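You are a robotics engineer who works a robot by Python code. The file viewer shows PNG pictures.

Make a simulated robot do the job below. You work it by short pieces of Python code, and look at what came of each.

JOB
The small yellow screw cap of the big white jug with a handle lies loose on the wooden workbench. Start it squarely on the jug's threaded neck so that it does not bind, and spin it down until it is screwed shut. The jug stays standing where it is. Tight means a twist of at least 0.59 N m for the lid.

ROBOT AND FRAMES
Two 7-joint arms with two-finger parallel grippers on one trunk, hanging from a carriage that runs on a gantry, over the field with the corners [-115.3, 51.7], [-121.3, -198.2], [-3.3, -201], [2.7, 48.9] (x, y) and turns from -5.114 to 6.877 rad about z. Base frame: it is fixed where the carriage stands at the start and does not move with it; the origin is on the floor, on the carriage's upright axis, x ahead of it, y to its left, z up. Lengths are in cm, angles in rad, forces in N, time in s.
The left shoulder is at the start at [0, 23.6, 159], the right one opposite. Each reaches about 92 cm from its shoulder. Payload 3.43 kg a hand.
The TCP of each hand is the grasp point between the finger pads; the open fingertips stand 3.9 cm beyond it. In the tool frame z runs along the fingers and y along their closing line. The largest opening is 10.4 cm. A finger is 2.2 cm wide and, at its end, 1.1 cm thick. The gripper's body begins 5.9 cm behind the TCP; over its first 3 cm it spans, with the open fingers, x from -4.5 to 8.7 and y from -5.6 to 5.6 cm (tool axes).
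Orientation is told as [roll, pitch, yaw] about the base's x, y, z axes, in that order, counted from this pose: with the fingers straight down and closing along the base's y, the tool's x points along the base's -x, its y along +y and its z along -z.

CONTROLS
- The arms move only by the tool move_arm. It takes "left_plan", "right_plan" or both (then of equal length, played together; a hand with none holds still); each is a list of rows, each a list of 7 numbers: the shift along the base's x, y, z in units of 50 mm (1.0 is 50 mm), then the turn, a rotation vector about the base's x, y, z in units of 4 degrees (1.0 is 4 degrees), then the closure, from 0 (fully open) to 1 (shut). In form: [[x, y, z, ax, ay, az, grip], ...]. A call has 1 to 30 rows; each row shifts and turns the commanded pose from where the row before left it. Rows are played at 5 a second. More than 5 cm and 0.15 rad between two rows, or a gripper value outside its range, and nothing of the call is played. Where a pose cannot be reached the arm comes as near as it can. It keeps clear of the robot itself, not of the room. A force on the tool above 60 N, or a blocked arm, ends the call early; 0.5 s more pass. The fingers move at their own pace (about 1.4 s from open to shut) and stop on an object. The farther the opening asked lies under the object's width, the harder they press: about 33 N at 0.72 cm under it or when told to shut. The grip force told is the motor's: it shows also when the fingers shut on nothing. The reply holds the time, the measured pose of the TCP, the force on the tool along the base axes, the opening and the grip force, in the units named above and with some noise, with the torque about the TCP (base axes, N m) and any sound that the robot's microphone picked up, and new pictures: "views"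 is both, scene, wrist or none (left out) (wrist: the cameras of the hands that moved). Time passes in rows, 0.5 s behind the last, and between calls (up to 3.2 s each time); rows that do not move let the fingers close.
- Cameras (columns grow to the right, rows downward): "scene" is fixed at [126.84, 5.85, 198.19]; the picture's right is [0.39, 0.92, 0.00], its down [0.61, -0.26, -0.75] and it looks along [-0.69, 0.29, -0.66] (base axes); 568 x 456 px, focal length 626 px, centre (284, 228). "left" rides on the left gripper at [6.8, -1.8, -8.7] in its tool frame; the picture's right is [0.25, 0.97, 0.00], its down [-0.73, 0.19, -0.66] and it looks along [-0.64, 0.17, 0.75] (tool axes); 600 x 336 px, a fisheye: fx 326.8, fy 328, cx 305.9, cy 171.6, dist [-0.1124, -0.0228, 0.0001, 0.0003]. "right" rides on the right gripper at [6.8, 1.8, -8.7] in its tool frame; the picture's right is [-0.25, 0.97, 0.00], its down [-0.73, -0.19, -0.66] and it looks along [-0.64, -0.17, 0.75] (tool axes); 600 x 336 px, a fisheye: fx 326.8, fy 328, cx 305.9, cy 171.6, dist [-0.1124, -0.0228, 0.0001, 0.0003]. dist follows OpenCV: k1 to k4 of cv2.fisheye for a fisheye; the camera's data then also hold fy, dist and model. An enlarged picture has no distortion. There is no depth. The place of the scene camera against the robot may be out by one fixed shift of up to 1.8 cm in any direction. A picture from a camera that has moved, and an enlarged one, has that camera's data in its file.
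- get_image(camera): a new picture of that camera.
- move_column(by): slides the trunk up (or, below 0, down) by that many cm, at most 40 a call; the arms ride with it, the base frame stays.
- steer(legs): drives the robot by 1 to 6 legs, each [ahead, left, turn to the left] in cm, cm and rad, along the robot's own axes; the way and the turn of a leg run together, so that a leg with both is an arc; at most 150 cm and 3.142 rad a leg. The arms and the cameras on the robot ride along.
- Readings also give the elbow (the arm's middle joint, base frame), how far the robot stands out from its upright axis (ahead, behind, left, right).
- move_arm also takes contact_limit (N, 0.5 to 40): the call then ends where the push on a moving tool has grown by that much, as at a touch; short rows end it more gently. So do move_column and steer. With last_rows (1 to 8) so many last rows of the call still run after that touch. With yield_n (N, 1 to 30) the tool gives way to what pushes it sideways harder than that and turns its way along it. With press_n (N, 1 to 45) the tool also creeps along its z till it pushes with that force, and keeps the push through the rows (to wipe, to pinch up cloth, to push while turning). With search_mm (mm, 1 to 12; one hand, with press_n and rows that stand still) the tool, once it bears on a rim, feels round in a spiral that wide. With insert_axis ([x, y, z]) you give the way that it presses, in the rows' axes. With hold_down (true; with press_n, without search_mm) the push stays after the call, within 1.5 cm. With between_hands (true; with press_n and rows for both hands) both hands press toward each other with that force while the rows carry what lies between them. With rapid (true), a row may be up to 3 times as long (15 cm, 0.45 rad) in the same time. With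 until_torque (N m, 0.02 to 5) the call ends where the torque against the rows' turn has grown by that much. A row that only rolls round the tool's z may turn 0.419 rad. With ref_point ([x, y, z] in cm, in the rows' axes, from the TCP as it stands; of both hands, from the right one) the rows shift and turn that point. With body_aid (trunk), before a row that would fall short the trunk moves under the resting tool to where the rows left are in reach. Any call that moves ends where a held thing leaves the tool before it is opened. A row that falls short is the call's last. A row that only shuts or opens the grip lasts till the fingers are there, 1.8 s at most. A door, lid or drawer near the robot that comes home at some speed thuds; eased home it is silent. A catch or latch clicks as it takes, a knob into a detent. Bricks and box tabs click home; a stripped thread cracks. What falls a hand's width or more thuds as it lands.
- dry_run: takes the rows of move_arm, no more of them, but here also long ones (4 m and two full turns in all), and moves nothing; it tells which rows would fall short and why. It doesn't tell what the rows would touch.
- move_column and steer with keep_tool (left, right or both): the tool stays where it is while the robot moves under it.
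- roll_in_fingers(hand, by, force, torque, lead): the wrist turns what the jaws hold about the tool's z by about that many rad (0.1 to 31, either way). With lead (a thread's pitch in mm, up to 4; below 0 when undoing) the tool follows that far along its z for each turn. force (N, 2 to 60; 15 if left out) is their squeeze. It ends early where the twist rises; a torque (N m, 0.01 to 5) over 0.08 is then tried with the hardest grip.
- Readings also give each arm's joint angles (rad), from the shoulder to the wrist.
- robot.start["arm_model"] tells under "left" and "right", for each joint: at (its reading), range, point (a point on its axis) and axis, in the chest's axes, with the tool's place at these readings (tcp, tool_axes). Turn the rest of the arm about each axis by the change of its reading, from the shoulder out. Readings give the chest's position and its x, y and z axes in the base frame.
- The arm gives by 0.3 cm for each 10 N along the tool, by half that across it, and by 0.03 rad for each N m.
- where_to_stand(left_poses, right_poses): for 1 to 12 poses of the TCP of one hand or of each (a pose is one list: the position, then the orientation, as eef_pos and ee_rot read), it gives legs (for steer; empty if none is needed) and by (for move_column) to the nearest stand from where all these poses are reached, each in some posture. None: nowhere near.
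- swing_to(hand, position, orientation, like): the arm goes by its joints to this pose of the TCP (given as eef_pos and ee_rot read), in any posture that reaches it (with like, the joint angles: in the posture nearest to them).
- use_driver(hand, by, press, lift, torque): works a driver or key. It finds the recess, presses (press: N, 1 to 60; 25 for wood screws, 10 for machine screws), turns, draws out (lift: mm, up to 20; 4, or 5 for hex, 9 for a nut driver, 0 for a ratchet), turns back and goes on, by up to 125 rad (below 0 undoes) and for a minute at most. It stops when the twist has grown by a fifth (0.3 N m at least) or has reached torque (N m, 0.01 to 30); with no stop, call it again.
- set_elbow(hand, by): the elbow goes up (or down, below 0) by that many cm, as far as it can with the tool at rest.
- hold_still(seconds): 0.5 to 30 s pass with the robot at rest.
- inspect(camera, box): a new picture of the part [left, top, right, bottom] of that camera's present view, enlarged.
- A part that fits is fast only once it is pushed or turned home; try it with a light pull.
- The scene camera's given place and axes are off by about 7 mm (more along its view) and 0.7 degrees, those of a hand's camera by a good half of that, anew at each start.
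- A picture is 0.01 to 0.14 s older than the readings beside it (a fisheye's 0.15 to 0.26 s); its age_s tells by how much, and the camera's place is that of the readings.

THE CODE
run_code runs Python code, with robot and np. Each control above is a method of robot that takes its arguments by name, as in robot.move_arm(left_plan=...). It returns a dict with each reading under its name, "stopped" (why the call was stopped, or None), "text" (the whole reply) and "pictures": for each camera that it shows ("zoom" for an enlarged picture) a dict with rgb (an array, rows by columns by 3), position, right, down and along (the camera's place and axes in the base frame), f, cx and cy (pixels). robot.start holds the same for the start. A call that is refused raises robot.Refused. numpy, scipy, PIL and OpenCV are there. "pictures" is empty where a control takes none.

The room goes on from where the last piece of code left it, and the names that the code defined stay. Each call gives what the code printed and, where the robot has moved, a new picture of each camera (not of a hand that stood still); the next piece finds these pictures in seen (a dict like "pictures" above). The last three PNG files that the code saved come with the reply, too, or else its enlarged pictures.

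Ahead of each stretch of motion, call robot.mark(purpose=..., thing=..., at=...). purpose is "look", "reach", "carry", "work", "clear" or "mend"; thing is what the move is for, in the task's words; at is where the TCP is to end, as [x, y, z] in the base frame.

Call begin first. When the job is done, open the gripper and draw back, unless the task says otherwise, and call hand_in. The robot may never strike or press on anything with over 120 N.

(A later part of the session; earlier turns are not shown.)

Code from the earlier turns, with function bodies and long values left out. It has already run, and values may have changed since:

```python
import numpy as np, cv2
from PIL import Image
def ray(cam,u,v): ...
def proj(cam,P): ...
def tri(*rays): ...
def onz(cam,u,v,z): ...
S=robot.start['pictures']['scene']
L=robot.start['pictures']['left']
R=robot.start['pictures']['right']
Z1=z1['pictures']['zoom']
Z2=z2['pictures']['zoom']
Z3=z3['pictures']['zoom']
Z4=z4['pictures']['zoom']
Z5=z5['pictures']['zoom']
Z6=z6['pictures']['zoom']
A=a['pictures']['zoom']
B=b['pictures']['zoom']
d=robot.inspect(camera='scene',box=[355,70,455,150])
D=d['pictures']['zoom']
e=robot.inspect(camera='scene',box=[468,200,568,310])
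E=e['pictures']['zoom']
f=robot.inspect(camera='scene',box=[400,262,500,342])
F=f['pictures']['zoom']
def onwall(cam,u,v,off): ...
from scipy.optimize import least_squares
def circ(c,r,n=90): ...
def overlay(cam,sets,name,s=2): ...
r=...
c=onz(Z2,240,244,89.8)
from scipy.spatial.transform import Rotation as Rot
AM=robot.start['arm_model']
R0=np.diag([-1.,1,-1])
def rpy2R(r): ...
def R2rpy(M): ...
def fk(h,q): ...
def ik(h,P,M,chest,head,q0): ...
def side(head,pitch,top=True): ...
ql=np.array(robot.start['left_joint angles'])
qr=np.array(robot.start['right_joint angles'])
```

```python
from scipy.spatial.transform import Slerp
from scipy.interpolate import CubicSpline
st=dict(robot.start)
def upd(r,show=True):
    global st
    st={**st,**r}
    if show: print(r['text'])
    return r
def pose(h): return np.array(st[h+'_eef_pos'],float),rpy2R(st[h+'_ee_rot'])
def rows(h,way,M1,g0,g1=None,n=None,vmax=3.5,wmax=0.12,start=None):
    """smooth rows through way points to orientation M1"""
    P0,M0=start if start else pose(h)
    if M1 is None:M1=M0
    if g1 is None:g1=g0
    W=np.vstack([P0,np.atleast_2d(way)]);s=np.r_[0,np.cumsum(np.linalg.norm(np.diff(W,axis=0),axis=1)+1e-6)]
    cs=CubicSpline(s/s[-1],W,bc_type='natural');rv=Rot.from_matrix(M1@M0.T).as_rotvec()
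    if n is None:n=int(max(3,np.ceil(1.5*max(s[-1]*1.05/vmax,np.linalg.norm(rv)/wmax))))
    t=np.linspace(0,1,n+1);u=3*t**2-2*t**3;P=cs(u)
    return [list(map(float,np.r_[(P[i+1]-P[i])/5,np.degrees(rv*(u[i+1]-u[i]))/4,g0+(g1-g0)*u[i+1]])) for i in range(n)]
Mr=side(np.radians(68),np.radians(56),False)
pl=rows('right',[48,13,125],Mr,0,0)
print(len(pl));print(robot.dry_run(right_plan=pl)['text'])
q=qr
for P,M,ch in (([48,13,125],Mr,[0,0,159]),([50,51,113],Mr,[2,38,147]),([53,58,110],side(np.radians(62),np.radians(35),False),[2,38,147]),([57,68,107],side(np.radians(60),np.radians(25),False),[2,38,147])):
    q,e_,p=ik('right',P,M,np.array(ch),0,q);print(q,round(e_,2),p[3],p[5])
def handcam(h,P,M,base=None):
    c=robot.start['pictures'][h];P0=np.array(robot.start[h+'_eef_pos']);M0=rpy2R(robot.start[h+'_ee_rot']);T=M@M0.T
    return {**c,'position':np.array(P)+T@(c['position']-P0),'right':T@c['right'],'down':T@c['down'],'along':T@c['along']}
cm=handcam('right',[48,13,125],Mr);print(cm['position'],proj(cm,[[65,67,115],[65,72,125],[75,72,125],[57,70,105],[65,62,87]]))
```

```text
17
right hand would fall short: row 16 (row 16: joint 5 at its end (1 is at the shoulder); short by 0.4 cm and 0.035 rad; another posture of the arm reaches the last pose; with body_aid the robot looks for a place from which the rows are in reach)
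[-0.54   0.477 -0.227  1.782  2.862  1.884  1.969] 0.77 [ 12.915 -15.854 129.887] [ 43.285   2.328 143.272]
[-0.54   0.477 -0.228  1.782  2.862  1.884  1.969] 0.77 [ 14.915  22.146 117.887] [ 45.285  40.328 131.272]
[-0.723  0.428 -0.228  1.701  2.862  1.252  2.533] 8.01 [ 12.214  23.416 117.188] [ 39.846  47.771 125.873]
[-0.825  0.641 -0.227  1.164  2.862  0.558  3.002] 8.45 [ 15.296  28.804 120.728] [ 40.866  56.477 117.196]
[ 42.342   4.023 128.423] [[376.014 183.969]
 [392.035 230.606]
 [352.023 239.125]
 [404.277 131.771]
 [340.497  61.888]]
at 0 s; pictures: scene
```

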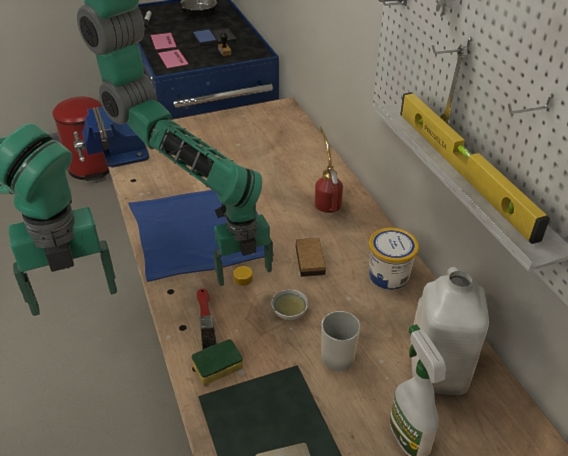

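```python
Mr=side(np.radians(60),np.radians(-8),True);Pr=[48,14,126]
q,e_,p=ik('right',Pr,Mr,np.array([0,0,159]),0,np.array([-.5,.3,0,1.3,1.6,-.6,1.7]));print(q,e_,p[3])
for u in np.linspace(0,1,6): print(fk('right',qr+(q-qr)*u)[0]+[0,0,159])
cm=handcam('right',Pr,Mr);print(cm['position'],proj(cm,[[65,67,115],[65,72,125],[75,72,125],[57,70,105],[65,62,87]]))
robot.mark(purpose='reach',thing='the big white jug with a handle',at=Pr)
r=upd(robot.swing_to(hand='right',position=Pr,orientation=list(map(float,R2rpy(Mr))),like=list(map(float,q))))
```

```text
[-0.475  0.032 -0.026  1.567  1.997 -0.681  1.537] 4.340042939587989e-05 [  3.87  -21.6   126.683]
[ 54.912   1.677 130.973]
[ 60.765  -6.432 127.086]
[ 66.221  -7.839 127.875]
[ 67.309  -2.289 129.734]
[ 61.238   6.777 129.565]
[ 48.  14. 126.]
[ 44.866   4.804 131.47 ] [[272.504  78.118]
 [251.398  34.405]
 [292.172  21.08 ]
 [248.29  131.956]
 [316.419 195.862]]
t: 5.1
left_eef_pos: [30.43, 36.68, 100.02]
left_ee_rot: [0.002, 0.002, 0.001]
left_contact_force: [0.6, 0.4, -0.3]
left_ft_torque: [-0.01, 0.0, -0.03]
left_grip_width: 10.36
left_grip_force: 0.1
left_joint angles: [0.405, -0.145, -0.201, 1.862, 0.578, -1.834, 0.175]
left_elbow: [-3.91, 21.96, 127.48]
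right_eef_pos: [47.93, 14.11, 125.95]
right_ee_rot: [-3.139, 1.433, 1.048]
right_contact_force: [0.4, 0.1, -0.2]
right_ft_torque: [0.0, -0.02, 0.02]
right_grip_width: 10.42
right_grip_force: 0.1
right_joint angles: [-0.476, -0.112, 0.271, 1.372, 2.054, -0.689, 1.471]
right_elbow: [3.79, -21.32, 128.26]
trunk travel left (down, up): [-60.3, 3.7]
robot x, y, heading: [0.24, -0.25, 0.002]
stands out: [55.4, 10.6, 43.3, 33.1]
chest position: [-0.08, -0.04, 159.79]
chest axes: [[1.0, 0.0, 0.0], [0.0, 1.0, 0.0], [0.0, 0.0, 1.0]]
at 5 s; pictures: scene, right
```

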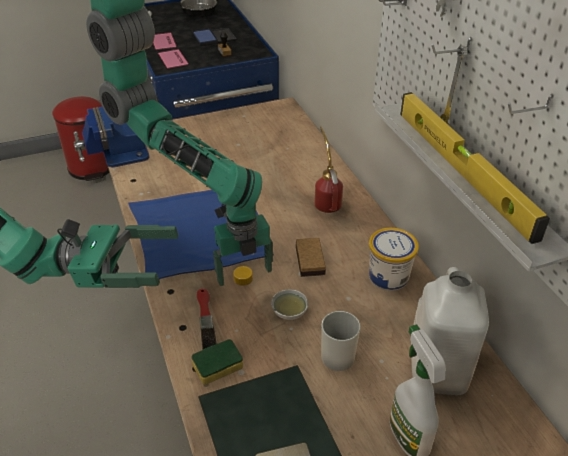

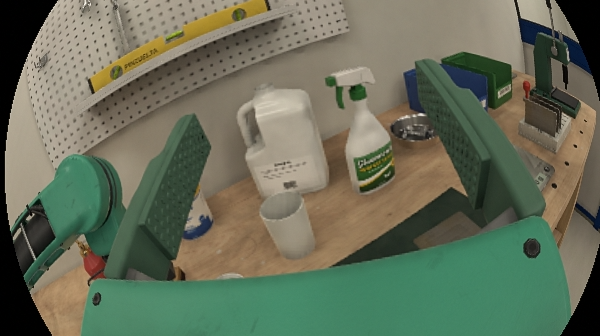

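```python
R1=seen['right']
G=robot.inspect(camera='right',box=[215,70,345,200])['pictures']['zoom']
H=robot.inspect(camera='right',box=[232,70,302,140])['pictures']['zoom']
I=robot.inspect(camera='right',box=[240,0,310,40])['pictures']['zoom']
for z in (G,H,I):print(z['f'],z['cx'],z['cy'])
```

```text
1400.5 423.5 472.8
2238.3 584.8 779.8
2238.3 550.0 1476.3
at 5 s; pictures: 021_zoom.png, 022_zoom.png, 023_zoom.png
```

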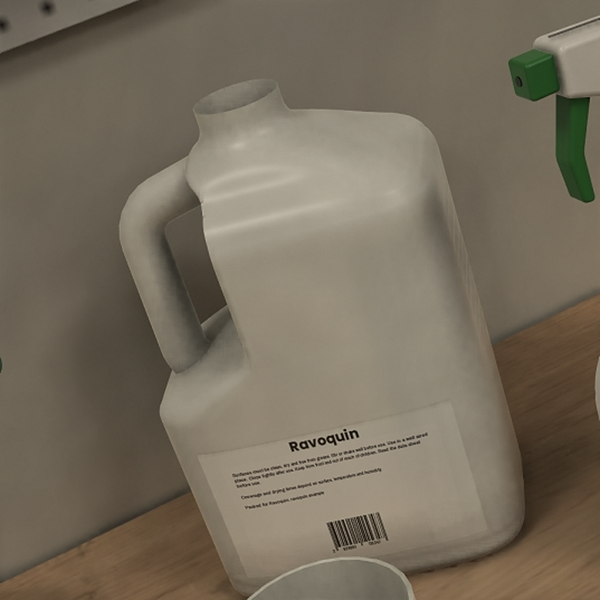

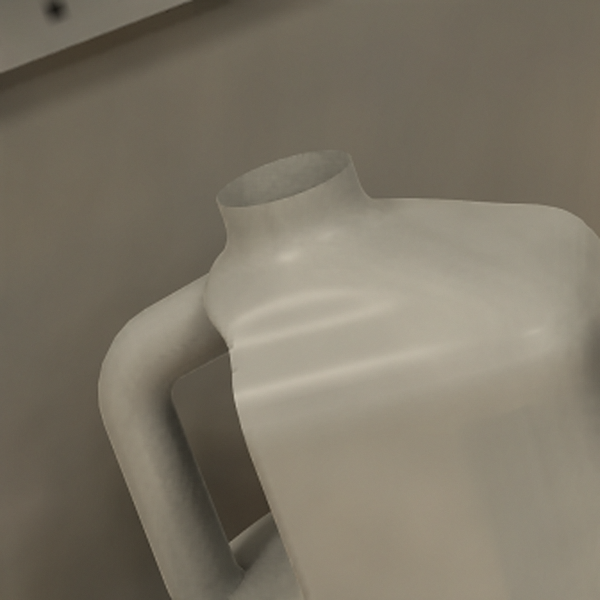

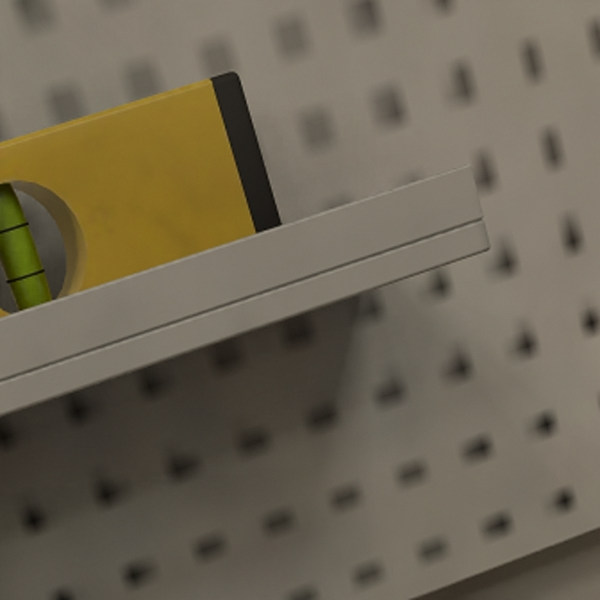

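```python
print('neck',tri(ray(H,284,179),ray(Z3,288.5,234.5)))
print('shelf corner bottom',tri(ray(I,490,248),ray(E,406,295)))
print('shelf corner top',tri(ray(I,472,165),ray(E,418,255)))
print('level',tri(ray(I,210,80),ray(E,438,74)))
print('nozzle',tri(ray(G,533,60),ray(F,78,365)))
J=robot.inspect(camera='right',box=[70,70,120,120])['pictures']['zoom']
K=robot.inspect(camera='scene',box=[55,200,185,305])['pictures']['zoom']
Kk=robot.inspect(camera='scene',box=[200,155,290,260])['pictures']['zoom']
```

```text
neck (array([ 63.433,  68.812, 113.101]), [0.286324413799415, 0.28632441379939244])
shelf corner bottom (array([ 76.36 ,  69.936, 126.607]), [0.2187688497133725, 0.2187688497133447])
shelf corner top (array([ 76.337,  69.838, 128.729]), [0.17329476394501225, 0.17329476394499926])
level (array([ 71.113,  73.882, 132.446]), [0.2073977092542325, 0.20739770925426348])
nozzle (array([ 71.008,  53.638, 114.44 ]), [0.09607864362747992, 0.09607864362749928])
at 5 s; pictures: 024_zoom.png, 025_zoom.png, 026_zoom.png
```

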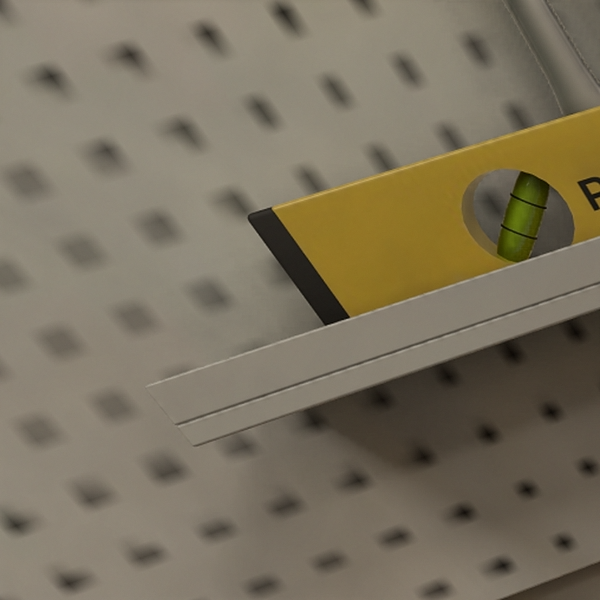

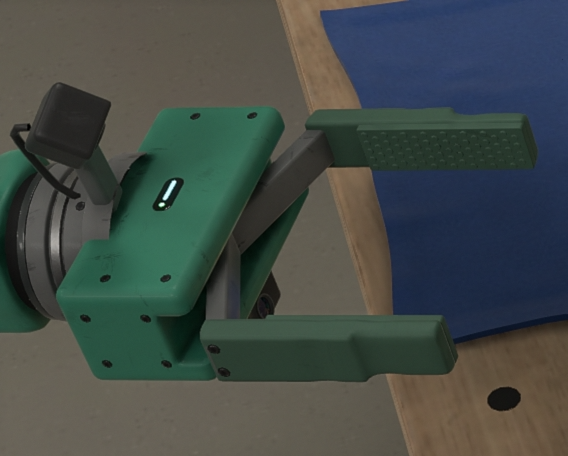

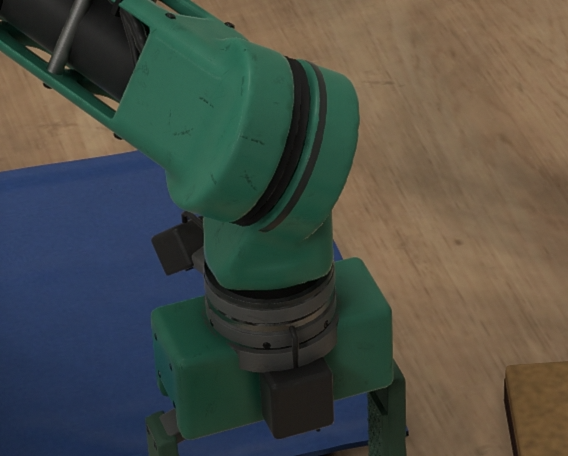

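```python
print('shelf far corner',tri(ray(J,194,446),ray(D,111,234)),tri(ray(J,147,387),ray(D,115,188)))
N=np.array([63.43,68.81,113.1])
ax=np.array([-0.92,0.39,0]);nn=np.array([0.39,0.92,0])
def onplane(cam,u,v,p,n):
    o,d=ray(cam,u,v);return o+d*((np.array(p)-o)@n)/(d@n)
for uv in ((120,235),(165,228),(135,285),(180,275),(165,355),(207,345),(210,260),(225,305)):
    p=onplane(G,*uv,N,nn);print(uv,p,round((p-N)@ax,2))
print('handle bump',[onz(Z3,226,150,z) for z in (108,109,110)])
print('barcode',tri(ray(G,327,523),ray(B,499,347)),tri(ray(G,381,512),ray(B,467,380)))
print('label',tri(ray(G,490,530),ray(B,490,452)))
print('oil',onz(S,328,203,87.3),[onz(S,320,127,z) for z in (104,108,112)],'tub',onz(S,389,275,87.3),[onz(S,394,243,z) for z in (96,98)])
print('hook3',onwall(S,402,2,2))
chest=np.array([2.3,38.5,143])
def lean(h,l=40):return side(np.radians(h),np.radians(90-l),False)
q=np.array(st['left_joint angles'])
for nm,Cc,h in (('pick',[23.6,38.7,88.6],80),('mid',[42,50,112],90),('n',N+[0,0,1],110),('n',N,75),('n',N,40)):
    M=lean(h);q,e_,p=ik('left',np.array(Cc)-3.3*M[:,2],M,chest,0,q);print(nm,h,q,round(e_,2),p[3],p[5])
q=np.array(st['right_joint angles'])
for Cc,h,pt in (([57.5,71.3,104],45,0),([57.5,71.3,104],40,5)):
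    M=side(np.radians(h),np.radians(pt));q,e_,p=ik('right',np.array(Cc)-2.7*M[:,2],M,chest,0,q);print(h,q,round(e_,2),p[3],p[5])
```

```text
shelf far corner (array([ 22.842,  71.305, 126.463]), [0.1990521271203814, 0.1990521271203914]) (array([ 22.896,  71.219, 128.54 ]), [0.20314042125976003, 0.20314042125973017])
(120, 235) [ 56.231  71.862 108.36 ] 7.81
(165, 228) [ 58.284  70.992 108.078] 5.59
(135, 285) [ 55.999  71.96  105.637] 8.06
(180, 275) [ 58.146  71.05  105.502] 5.73
(165, 355) [ 56.064  71.932 101.49 ] 7.99
(207, 345) [ 58.142  71.052 101.401] 5.74
(210, 260) [ 59.711  70.386 105.839] 4.04
(225, 305) [ 59.634  70.419 103.283] 4.12
handle bump [array([ 56.896,  72.585, 108.   ]), array([ 57.672,  71.845, 109.   ]), array([ 58.447,  71.106, 110.   ])]
barcode (array([56.716, 52.996, 99.872]), [0.206439998029184, 0.20643999802917]) (array([58.628, 51.859, 99.959]), [0.06325939124769832, 0.06325939124766482])
label (array([ 62.065,  48.53 , 103.032]), [3.40059441288157, 3.4005944128815613])
oil [ 5.312 70.483 87.3  ] [array([ -7.651,  73.43 , 104.   ]), array([ -1.94,  70.56, 108.  ]), array([  3.772,  67.69 , 112.   ])] tub [36.66  72.023 87.3  ] [array([34.809, 73.372, 96.   ]), array([36.61, 72.05, 98.  ])]
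hook3 [ 13.877  80.971 145.92 ]
pick 80 [-0.994  0.167 -0.454  1.851  0.411 -2.383  3.002] 10.0 [  3.236  60.656 110.489] [ 23.756  29.113 106.476]
mid 90 [-0.587  0.437 -0.454  2.063  0.467 -2.862  2.963] 9.45 [ 10.906  56.366 112.128] [ 40.201  36.869 126.051]
n 110 [-0.123  1.223 -0.419  0.974  0.503 -2.753  3.002] 0.0 [ 31.528  58.481 128.984] [ 68.867  53.865 133.065]
n 75 [-0.15   0.802 -0.341  1.564  0.142 -2.34   2.058] 0.0 [ 24.215  58.77  118.943] [ 59.31   53.449 132.064]
n 40 [-0.071  0.534 -0.296  1.923  0.183 -1.971  1.264] 0.0 [ 17.938  60.973 114.252] [ 51.244  58.589 132.063]
45 [-0.773  0.591 -0.227  1.015  2.862 -0.207  0.377] 1.7 [ 15.373  27.667 115.787] [ 41.315  52.973 104.892]
40 [-0.786  0.568 -0.228  1.113  2.862 -0.     0.288] 3.02 [ 14.76   27.391 115.375] [ 40.879  53.542 107.247]
at 5 s; pictures: none, as the robot has not moved
```

```python
def box(x0,x1,y0,y1,z0,z1,step=0.4):
    P=[]
    for a,b in ((y0,z0),(y0,z1),(y1,z0),(y1,z1)): P+=[[x,a,b] for x in np.linspace(x0,x1,int(abs(x1-x0)/step)+2)]
    for a,b in ((x0,z0),(x0,z1),(x1,z0),(x1,z1)): P+=[[a,y,b] for y in np.linspace(y0,y1,int(abs(y1-y0)/step)+2)]
    for a,b in ((x0,y0),(x0,y1),(x1,y0),(x1,y1)): P+=[[a,b,z] for z in np.linspace(z0,z1,int(abs(z1-z0)/step)+2)]
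    return np.array(P)
def gmodel(h,w=10.4):
    s=1 if h=='right' else -1
    body=np.vstack([box(-2.5,2.5,-5.3,5.3,-11,-5.9),box(-4.5,-2.5,-1.4,1.4,-10.5,-6.3)])
    cam=box(5.2,8.5,s*0.4,s*3.3,-11.4,-8.0)
    fing=np.vstack([box(-1.1,1.1,w/2,w/2+1.1,-5.5,3.9),box(-1.1,1.1,-w/2-1.1,-w/2,-5.5,3.9)])
    wr=np.vstack([circ([0,0,-11.5],3.3,40),circ([0,0,-14.5],3.3,40),circ([0,0,-18],4.2,40),circ([0,0,-21.5],4.8,40)])
    return [body,cam,fing,wr]
P,M=pose('right');overlay(K,[P+g@M.T for g in gmodel('right')],'o1.png')
P,M=pose('left');overlay(Kk,[P+g@M.T for g in gmodel('left')],'o2.png')
overlay(L,[P+g@M.T for g in gmodel('left')[:3:2]],'o3.png')
def shelfd(Q):
    dy=(69.9+(76.35-Q[:,0])*0.0257)-Q[:,1];dz=np.maximum(126.5-Q[:,2],Q[:,2]-128.7)
    return np.where((dy<0)&(dz<0),np.maximum(dy,dz),np.hypot(np.maximum(dy,0),np.maximum(dz,0))).min()
from scipy.spatial import cKDTree
Hc=np.array([57.1,71.5,104.]);Mh=side(np.radians(65),np.radians(3));RP=np.vstack([Hc-2.9*Mh[:,2]+g@Mh.T for g in gmodel('right',2.3)])
print(ik('right',Hc-2.9*Mh[:,2],Mh,chest,0,np.array(st['right_joint angles']))[:2])
for l in (25,30,35,40,45):
    q=np.array(st['left_joint angles'])
    for h in (30,40,50,100,110,120):
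        M=lean(h,l);P=N+[0,0,0.3]-3.3*M[:,2];Q=np.vstack([P+g@M.T for g in gmodel('left',6)])
        q,e_,p=ik('left',P,M,chest,0,q)
        print(l,h,'shelf %.1f'%shelfd(Q),'right %.1f'%cKDTree(RP).query(Q)[0].min(),q[4:],round(e_,2))
```

```text
(array([-0.66 ,  0.555,  0.041,  0.732,  2.064, -0.586,  1.306]), np.float64(0.00011994939128379168))
25 30 shelf -0.9 right 7.0 [ 0.605 -2.256  1.22 ] 0.0
25 40 shelf -0.2 right 6.9 [ 0.555 -2.298  1.417] 0.0
25 50 shelf 0.7 right 6.9 [ 0.525 -2.351  1.623] 0.0
25 100 shelf 2.1 right 7.1 [ 0.68  -2.704  2.762] 0.0
25 110 shelf 1.8 right 7.0 [ 0.75  -2.758  2.993] 0.0
25 120 shelf 1.4 right 7.0 [ 0.575 -2.476  3.002] 0.0
30 30 shelf -0.5 right 5.8 [ 0.489 -2.14   1.155] 0.0
30 40 shelf 0.5 right 5.8 [ 0.429 -2.191  1.357] 0.0
30 50 shelf 1.6 right 5.8 [ 0.391 -2.257  1.566] 0.0
30 100 shelf 3.0 right 6.9 [ 0.578 -2.691  2.749] 0.0
30 110 shelf 2.7 right 6.9 [ 0.668 -2.759  2.995] 0.0
30 120 shelf 2.4 right 6.9 [ 0.48  -2.437  3.002] 0.0
35 30 shelf 0.1 right 4.7 [ 0.377 -2.02   1.098] 0.0
35 40 shelf 1.4 right 4.6 [ 0.305 -2.083  1.305] 0.0
35 50 shelf 2.6 right 4.6 [ 0.259 -2.161  1.519] 0.0
35 100 shelf 3.9 right 6.7 [ 0.473 -2.67   2.734] 0.0
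35 110 shelf 3.6 right 6.8 [ 0.577 -2.747  2.991] 0.0
35 120 shelf 3.3 right 6.9 [ 0.384 -2.388  3.002] 0.14
40 30 shelf 0.9 right 3.4 [ 0.267 -1.897  1.051] 0.0
40 40 shelf 2.2 right 3.4 [ 0.183 -1.972  1.264] 0.0
40 50 shelf 3.5 right 3.4 [ 0.13  -2.064  1.481] 0.0
40 100 shelf 4.8 right 6.5 [ 0.366 -2.644  2.719] 0.0
40 110 shelf 4.5 right 6.7 [ 0.479 -2.721  2.983] 0.0
40 120 shelf 4.1 right 6.9 [ 0.266 -2.289  3.002] 0.14
45 30 shelf 1.8 right 2.2 [ 0.157 -1.771  1.015] 0.0
45 40 shelf 3.2 right 2.2 [ 0.063 -1.861  1.234] 0.0
45 50 shelf 4.4 right 2.2 [ 0.005 -1.968  1.455] 0.0
45 100 shelf 5.6 right 6.3 [ 0.262 -2.614  2.708] 0.0
45 110 shelf 5.3 right 6.6 [ 0.375 -2.68   2.973] 0.0
45 120 shelf 4.9 right 6.8 [ 0.214 -2.309  3.002] 1.38
at 5 s; pictures: o1.png, o2.png, o3.png
```

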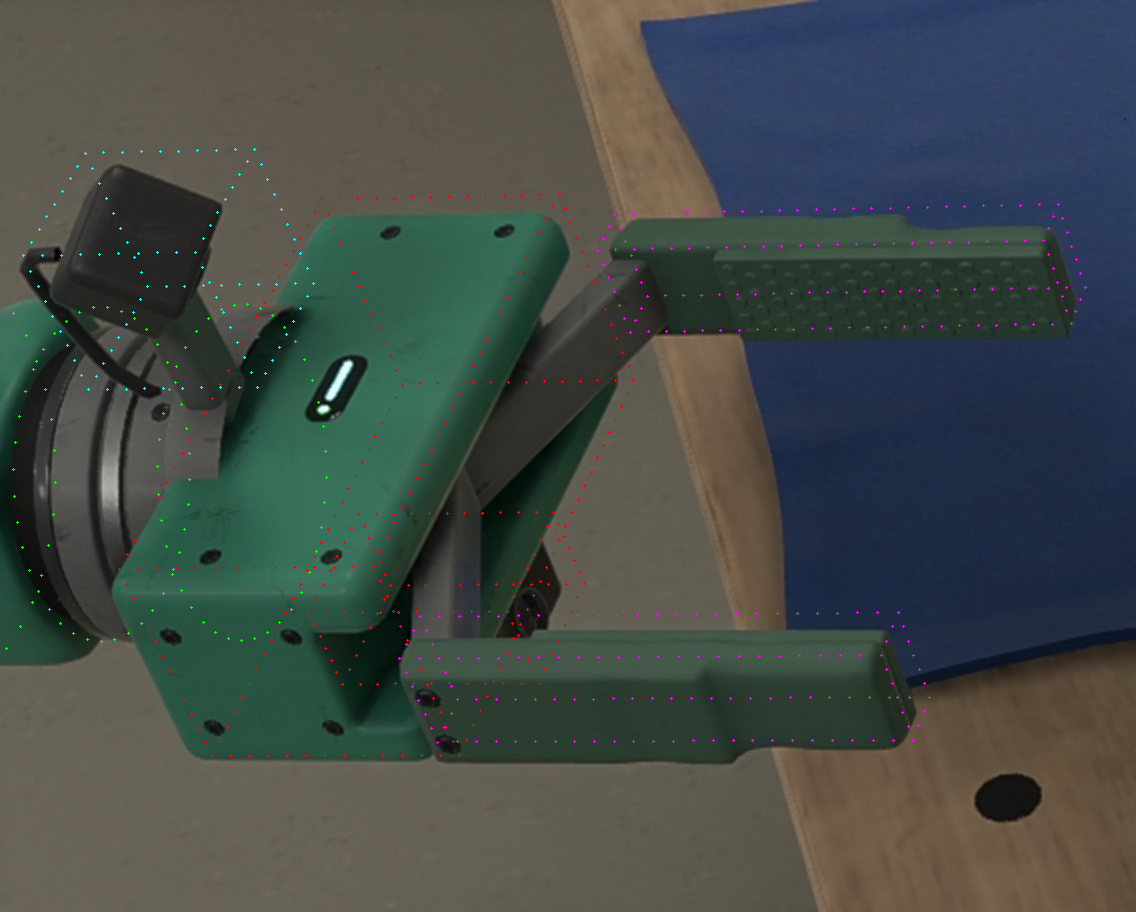

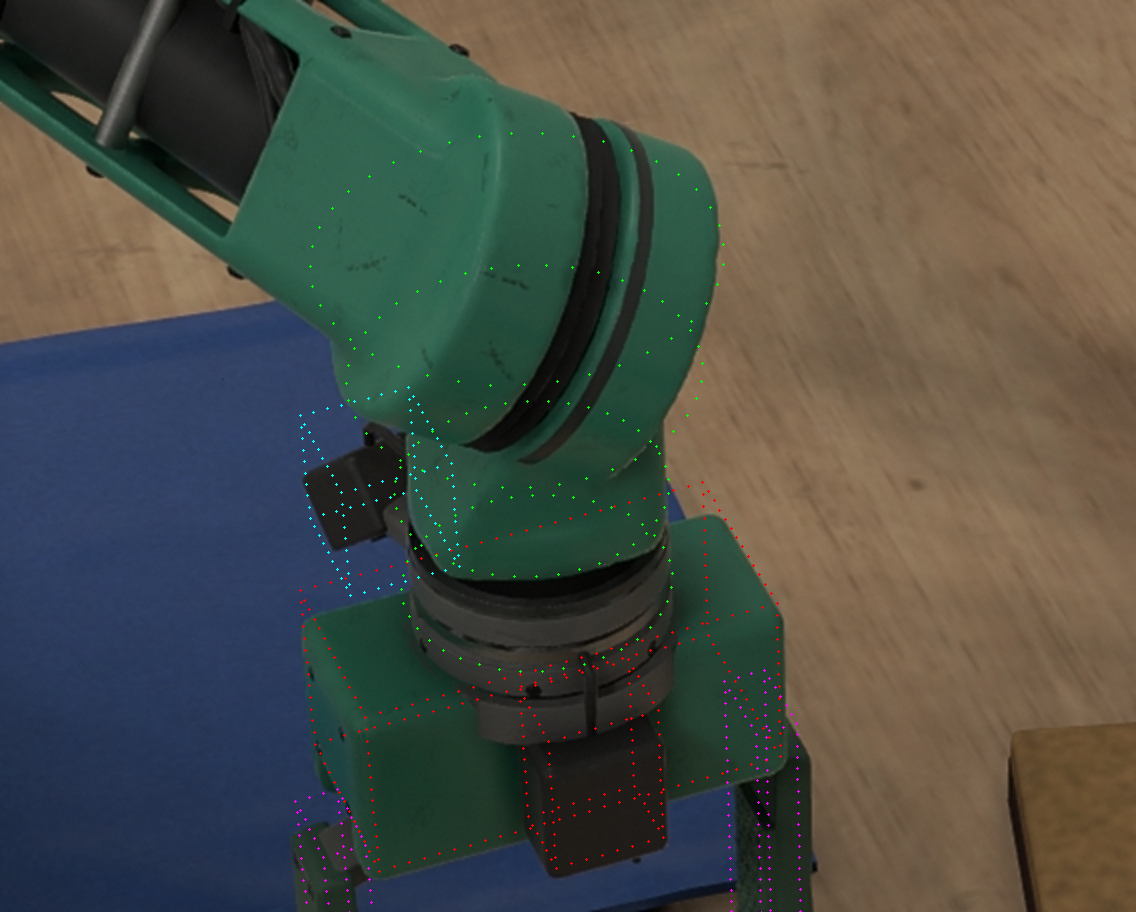

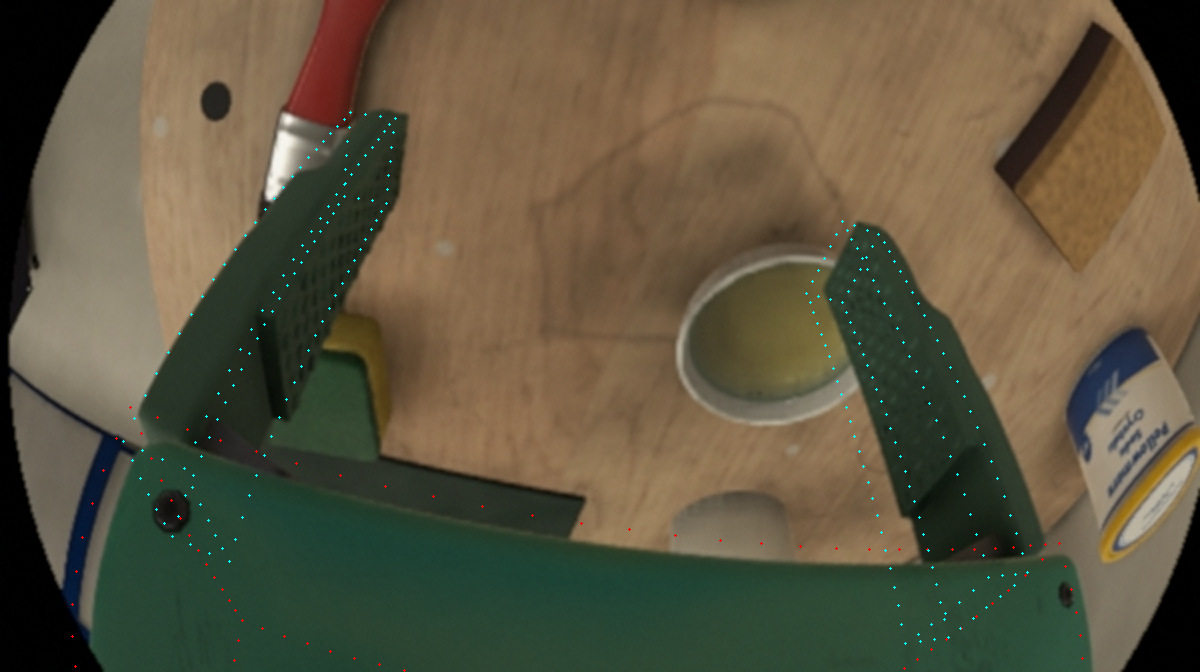

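```python
def zoom(cam,box):
    z=dict(robot.inspect(camera=cam,box=[int(round(b)) for b in box])['pictures']['zoom']);z['cam']=cam
    if cam!='scene':z['tool']=pose(cam)
    return z
def tag(c,cam,s=None):
    c['cam']=cam;s=s or st
    if cam!='scene':c['tool']=(np.array(s[cam+'_eef_pos'],float),rpy2R(s[cam+'_ee_rot']))
    return c
for c_ in (S,Z1,Z2,Z3,Z4,Z6,D,E,F,K,Kk):tag(c_,'scene')
for c_ in (L,A):tag(c_,'left',robot.start)
for c_ in (R,B,Z5):tag(c_,'right',robot.start)
for c_ in (R1,G,H,I,J):tag(c_,'right')
LA=zoom('left',[85,35,275,225]);LB=zoom('left',[370,100,540,270]);LC=zoom('left',[205,100,405,270])
```

```text
at 5 s; pictures: 027_zoom.png, 028_zoom.png, 029_zoom.png
```

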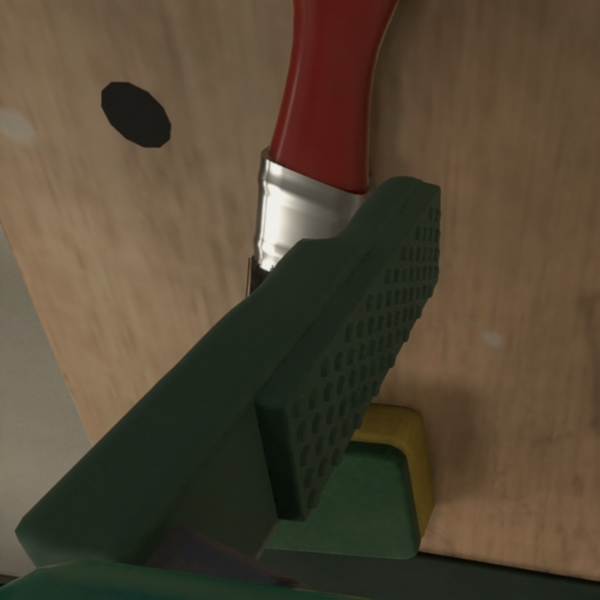

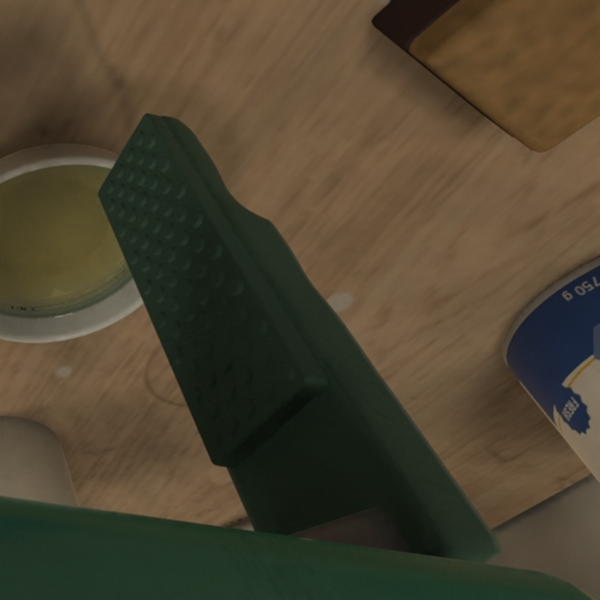

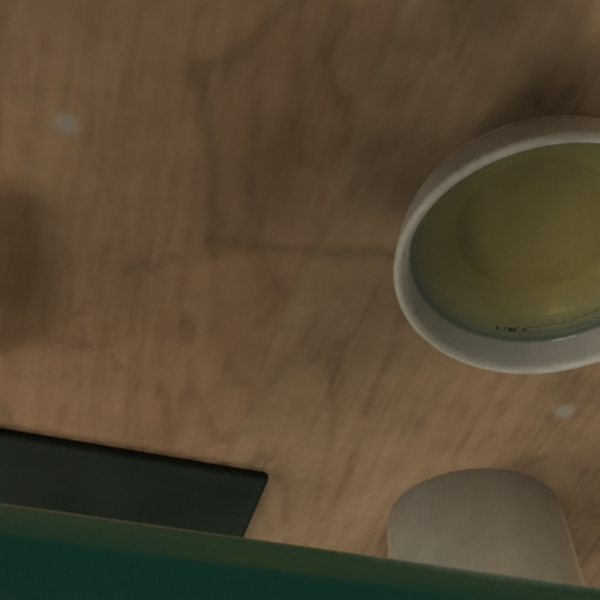

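```python
RA=zoom('right',[100,105,260,265]);RB=zoom('right',[375,50,535,215]);SA=zoom('scene',[160,270,400,430])
```

```text
at 5 s; pictures: 030_zoom.png, 031_zoom.png, 032_zoom.png
```

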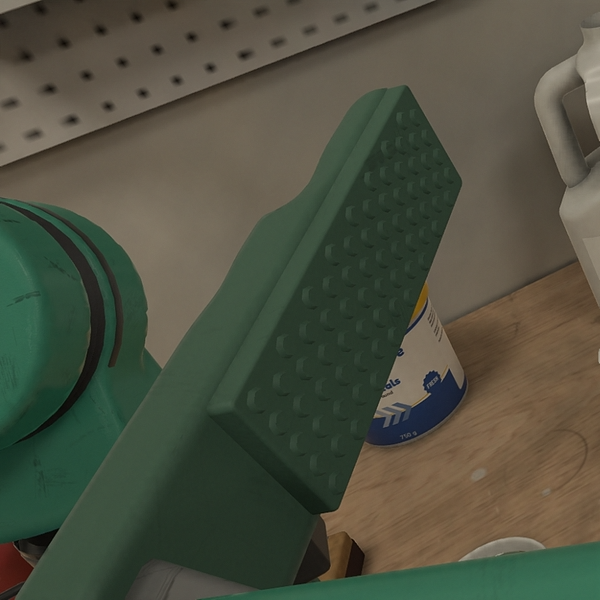

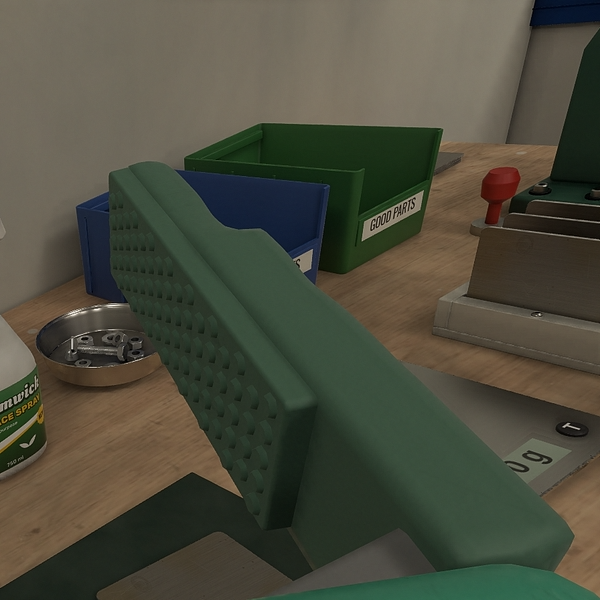

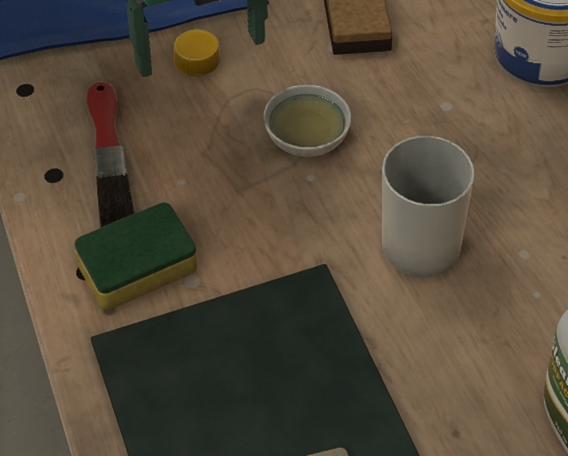

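```python
CAL={k:np.zeros(6) for k in ('scene','left','right')}
def cor(c,cal=None):
    x=(cal or CAL)[c['cam']];M=c['tool'][1] if c['cam']!='scene' else np.eye(3)
    T=Rot.from_rotvec(M@x[3:]).as_matrix()
    return {**c,'position':np.array(c['position'])+M@x[:3],'right':T@c['right'],'down':T@c['down'],'along':T@c['along']}
TL0=L['tool'];TR0=R['tool'];TR1=R1['tool']
# pad corners: (picture, uv, tool pose, sx, sy, tip?)
FO=[(LA,(441,186),TL0,1,-1,1),(LA,(438,283),TL0,-1,-1,1),(LA,(289,405),TL0,1,-1,0),(LA,(304,521),TL0,-1,-1,0),
    (LB,(146,112),TL0,1,1,1),(LB,(98,194),TL0,-1,1,1),(LB,(306,386),TL0,1,1,0),(LB,(214,465),TL0,-1,1,0),
    (RA,(408,84),TR1,1,-1,1),(RA,(463,182),TR1,-1,-1,1),(RA,(233,411),TR1,1,-1,0),(RA,(338,510),TR1,-1,-1,0),
    (RB,(108,171),TR1,1,1,1),(RB,(111,277),TR1,-1,1,1),(RB,(284,408),TR1,1,1,0),(RB,(263,529),TR1,-1,1,0),
    (Z2,(122,324),TL0,-1,-1,1),(Z2,(398,244),TL0,-1,1,1),(Z4,(173,410),TR0,-1,-1,1),(Z4,(481,325),TR0,-1,1,1),
    (K,(523,128),TR1,1,-1,1),(K,(535,169),TR1,-1,-1,1),(K,(443,315),TR1,1,1,1),(K,(458,355),TR1,-1,1,1),(K,(357,130),TR1,1,-1,0)]
PO={'hole':[(SA,(54,175.5)),(LA,(136,114)),(B,(57,112))],
 'spot1':[(SA,(181,182.5)),(LC,(66,124)),(B,(185.5,164))],
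 'spot2':[(SA,(310.5,178.5)),(LC,(565,411)),(B,(382,220)),(RA,(547,492))],
 'spot3':[(SA,(446.5,106.5)),(LB,(341,301)),(RA,(478,475))],
 'mat':[(SA,(326.5,264)),(LC,(269,474)),(B,(241,352)),(RB,(193,472))],
 'neck':[(H,(284,179)),(Z3,(288.5,234.5))],
 'sh1':[(I,(490,248)),(E,(406,295))],'sh2':[(I,(472,165)),(E,(418,255))],
 'sh3':[(J,(194,446)),(D,(111,234))],'sh4':[(J,(147,387)),(D,(115,188))]}
FLAT=['hole','spot1','spot2','spot3']
def perp(c,uv,P):
    o,d=ray(c,*uv);v=P-o;return np.cross(v,d),np.linalg.norm(v)
def adjust():
    global CAL,PT
    names=list(PO)
    x0=np.r_[np.zeros(18),1.05,3.9,-2.5,np.concatenate([tri(*[ray(c,*uv) for c,uv in PO[k]])[0] for k in names])]
    def res(x,show=False):
        cal={'scene':x[:6],'left':x[6:12],'right':x[12:18]};r=[x[:3]/1.1,x[3:6]/0.012,x[6:9]/.35,x[9:12]/.007,x[12:15]/.35,x[15:18]/.007,[(x[18]-1.07)/.05,(x[19]-3.88)/.05]]
        for c,uv,T,sx,sy,tip in FO:
            e,dist=perp(cor(c,cal),uv,T[0]+T[1]@[sx*x[18],sy*5.2,x[19] if tip else x[20]]);r.append(e/(0.08 if c['cam']=='scene' else 0.03))
        for i,k in enumerate(names):
            P=x[21+3*i:24+3*i];es=[]
            for c,uv in PO[k]:
                e,dist=perp(cor(c,cal),uv,P);r.append(e/(0.05 if c['cam']=='scene' else 0.04+0.0015*dist));es.append(np.linalg.norm(e))
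            if show:print(k,P,np.array(es))
        zs=np.array([x[23+3*names.index(k)] for k in FLAT]);r.append((zs-zs.mean())/0.05)
        return np.concatenate(r)
    s=least_squares(res,x0);x=s.x;res(x,True)
    CAL={'scene':x[:6],'left':x[6:12],'right':x[12:18]};PT={k:x[21+3*i:24+3*i] for i,k in enumerate(names)}
    print(CAL,x[18:21],s.cost)
adjust()
zb=np.mean([PT[k][2] for k in FLAT]);print(zb)
def fitc(c,uvs,z):
    pts=np.array([onz(cor(c),*uv,z) for uv in uvs]);m=pts.mean(0)
    return least_squares(lambda x:np.hypot(pts[:,0]-x[0],pts[:,1]-x[1])-x[2],[m[0],m[1],2]).x
print(fitc(A,[(494,5),(473,93),(410,185),(330,232),(245,231),(205,210)],zb+1.9),onz(cor(Z2),240.5,245,zb+2.05))
```

```text
hole [34.698 19.69  89.8  ] [0.027 0.879 1.71 ]
spot1 [40.733 30.644 89.916] [0.234 0.557 1.432]
spot2 [45.448 44.096 90.769] [1.62  3.354 4.83  5.903]
spot3 [41.32  58.849 89.704] [0.604 1.482 5.135]
mat [60.558 37.335 94.882] [ 1.711  5.155  5.762 14.895]
neck [ 62.656  73.103 110.056] [0.582 0.064]
sh1 [ 76.835  74.731 124.065] [0.025 0.003]
sh2 [ 76.862  74.652 126.401] [0.124 0.013]
sh3 [ 20.304  75.102 126.461] [0.724 0.078]
sh4 [ 20.469  75.01  128.703] [0.688 0.075]
{'scene': array([ 6.939,  0.591,  2.823, -0.01 ,  0.026,  0.005]), 'left': array([ 1.631,  0.839,  1.111,  0.058, -0.187,  0.073]), 'right': array([ 0.148,  0.306,  0.074,  0.014, -0.037,  0.044])} [ 1.13   3.469 -2.883] 17244.67858521343
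90.04710099865652
[25.019 38.014  1.902] [25.31  38.126 92.097]
at 5 s; pictures: none, as the robot has not moved
```

```python
PO['mat']=PO['mat'][:3]
PO['spot2']=[(SA,(310.5,178.5)),(LC,(565,411)),(B,(316,188))]
print(onz(SA,310.5,178.5,87.3),onz(LC,565,411,87.3),onz(B,316,188,87.3),onz(B,382,220,87.3),onz(RA,547,492,87.3),onz(B,461,137,87.3))
PO['spot2']=[(SA,(310.5,178.5)),(B,(316,188))]
PO['spot4']=[(LC,(565,411)),(B,(382,220))];FLAT.append('spot4')
adjust()
zb=np.mean([PT[k][2] for k in FLAT]);print(zb)
print(fitc(A,[(494,5),(473,93),(410,185),(330,232),(245,231),(205,210)],zb+1.9),onz(cor(Z2),240.5,245,zb+2.05))
```

```text
[42.993 42.945 87.3  ] [46.691 50.938 87.3  ] [42.829 43.336 87.3  ] [46.399 50.284 87.3  ] [43.392 54.518 87.3  ] [43.09  54.005 87.3  ]
hole [33.013 20.502 87.967] [0.025 0.043 0.12 ]
spot1 [38.419 31.503 87.958] [0.009 0.06  0.109]
spot2 [42.655 43.126 87.96 ] [0.01  0.065]
spot3 [39.171 59.447 87.93 ] [0.031 0.097 0.142]
mat [52.54  40.509 88.159] [0.013 0.046 0.091]
neck [ 63.142  68.921 113.514] [0.076 0.009]
sh1 [ 76.151  70.034 127.056] [0.007 0.001]
sh2 [ 76.121  69.939 129.204] [0.061 0.007]
sh3 [ 22.376  71.296 127.015] [0.091 0.011]
sh4 [ 22.434  71.21  129.087] [0.075 0.009]
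spot4 [46.299 50.034 87.954] [0.002 0.006]
{'scene': array([ 0.498,  0.238, -0.129,  0.006,  0.006,  0.008]), 'left': array([-0.167, -0.309, -0.002,  0.003, -0.003,  0.003]), 'right': array([ 0.01 , -0.124, -0.347, -0.001,  0.005,  0.003])} [ 1.055  3.822 -3.019] 25.057781082898625
87.95379418061897
[23.568 38.459  2.327] [23.466 38.491 90.004]
at 5 s; pictures: none, as the robot has not moved
```

```python
robot.mark(purpose='reach',thing='the small yellow screw cap',at=[22.0,37.5,92.0])
r=upd(robot.steer(legs=[[2.1,38.5,0]],keep_tool='both'))
```

```text
t: 13.3
left_eef_pos: [30.39, 36.29, 100.08]
left_ee_rot: [0.001, 0.0, -0.005]
left_contact_force: [0.0, -0.1, -0.6]
left_ft_torque: [-0.01, -0.02, 0.04]
left_grip_width: 10.36
left_grip_force: 0.0
left_joint angles: [-0.731, -0.033, -0.12, 1.676, 0.583, -1.843, 1.314]
left_elbow: [2.64, 61.35, 127.28]
right_eef_pos: [47.79, 13.68, 125.9]
right_ee_rot: [-3.139, 1.436, 1.045]
right_contact_force: [-0.4, -0.9, -0.6]
right_ft_torque: [-0.01, 0.03, -0.03]
right_grip_width: 10.42
right_grip_force: 0.1
right_joint angles: [0.501, -0.195, 0.323, 1.405, 2.309, -1.881, 2.131]
right_elbow: [4.28, 13.52, 128.51]
trunk travel left (down, up): [-61.1, 2.9]
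robot x, y, heading: [2.34, 38.42, -0.008]
stands out: [53.3, 10.6, 33.6, 49.2]
chest position: [2.11, 38.32, 159.79]
chest axes: [[1.0, -0.0044, -0.0001], [0.0044, 1.0, -0.0001], [0.0001, 0.0001, 1.0]]
at 13 s; pictures: scene, right, left
```

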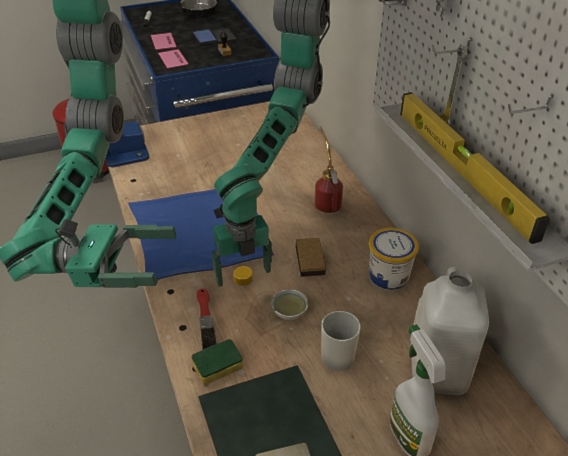

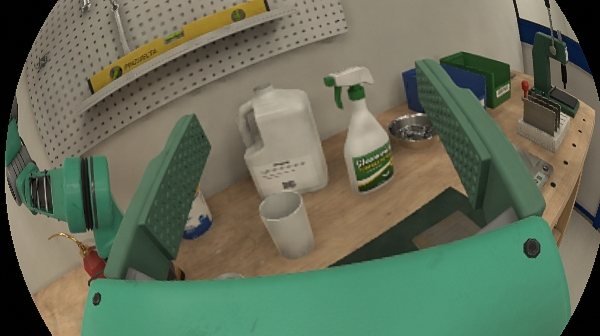

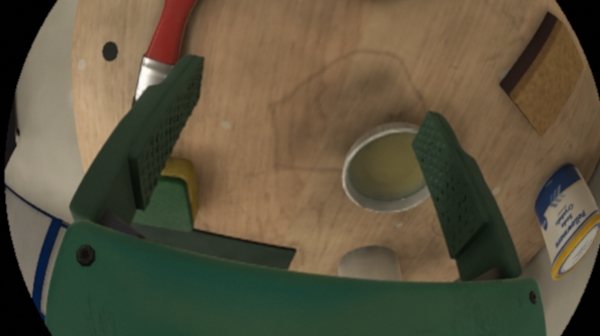

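```python
Cp=np.array([23.55,38.47,zb]);LEAN=38
Mg=lean(25,LEAN);hd=np.array([np.cos(np.radians(25)),np.sin(np.radians(25)),0])
Pg=Cp+0.55*hd+[0,0,0.95]-3.85*Mg[:,2]
Ppre=Pg-3.0*Mg[:,2]
pl=rows('left',[Ppre],Mg,0,0.38,vmax=2.5,wmax=0.1);print(Pg,Ppre,len(pl))
d_=robot.dry_run(left_plan=pl)['text'];print(d_)
if 'short' not in d_ or 'no row' in d_.lower():
    robot.mark(purpose='reach',thing='the small yellow screw cap',at=list(map(float,Pg)))
    r=upd(robot.move_arm(left_plan=pl))
```

```text
[21.9   37.701 91.938] [20.226 36.92  94.302] 12
every row is in reach
t: 16.2
left_eef_pos: [20.27, 37.06, 94.15]
left_ee_rot: [-0.005, -0.66, 0.439]
left_contact_force: [0.3, -0.1, 0.5]
left_ft_torque: [0.01, 0.01, -0.04]
left_grip_width: 6.48
left_grip_force: 0.1
left_joint angles: [-1.368, -0.113, -0.204, 1.552, -0.11, -1.738, 2.501]
left_elbow: [1.43, 65.27, 127.09]
right_eef_pos: [47.79, 13.72, 125.89]
right_ee_rot: [-3.138, 1.432, 1.045]
right_contact_force: [0.6, -0.4, -1.1]
right_ft_torque: [-0.02, 0.01, 0.02]
right_grip_width: 10.42
right_grip_force: 0.0
right_joint angles: [0.501, -0.195, 0.323, 1.405, 2.309, -1.881, 2.131]
right_elbow: [4.28, 13.52, 128.51]
left joints allow a turn about the tool's z of: [5.411, -0.524]
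trunk travel left (down, up): [-61.1, 2.9]
robot x, y, heading: [2.34, 38.42, -0.008]
stands out: [53.3, 10.6, 34.0, 49.2]
chest position: [2.11, 38.33, 159.79]
chest axes: [[1.0, -0.0044, 0.0], [0.0044, 1.0, 0.0001], [0.0, -0.0001, 1.0]]
at 16 s; pictures: scene, left
```

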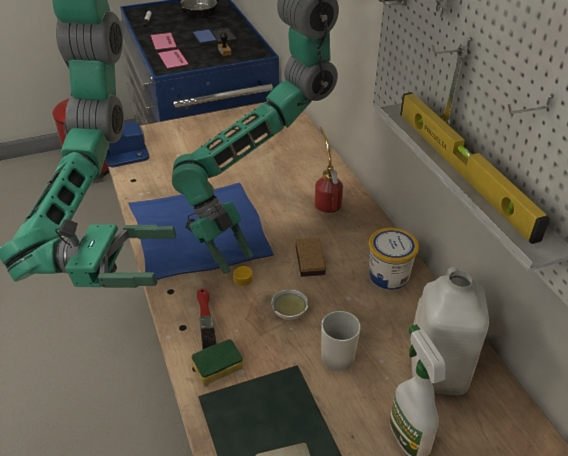

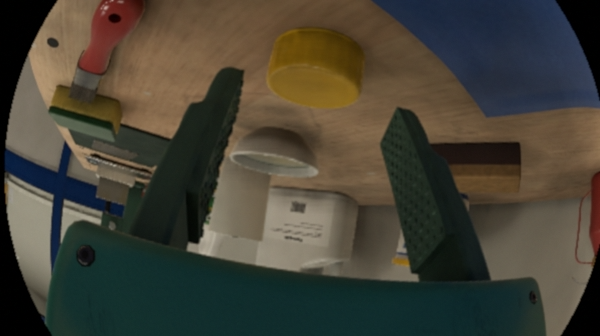

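```python
L2=zoom('left',[190,10,440,270]);S2=zoom('scene',[200,230,280,294]);L2c=zoom('left',[255,10,375,125])
P,M=pose('left')
def pads(w,dz=0): return np.vstack([box(-1.055,1.055,s*w/2,s*w/2,-3.02+dz,3.82+dz,0.2) for s in (-1,1)])
for c_,n_ in ((L2,'o1.png'),(S2,'o2.png'),(L2c,'o3.png')):
    overlay(cor(c_),[circ(Cp,2.33),circ(Cp+[0,0,2.05],2.33),P+pads(6.5)@M.T],n_)
```

```text
at 16 s; pictures: o1.png, o2.png, o3.png
```

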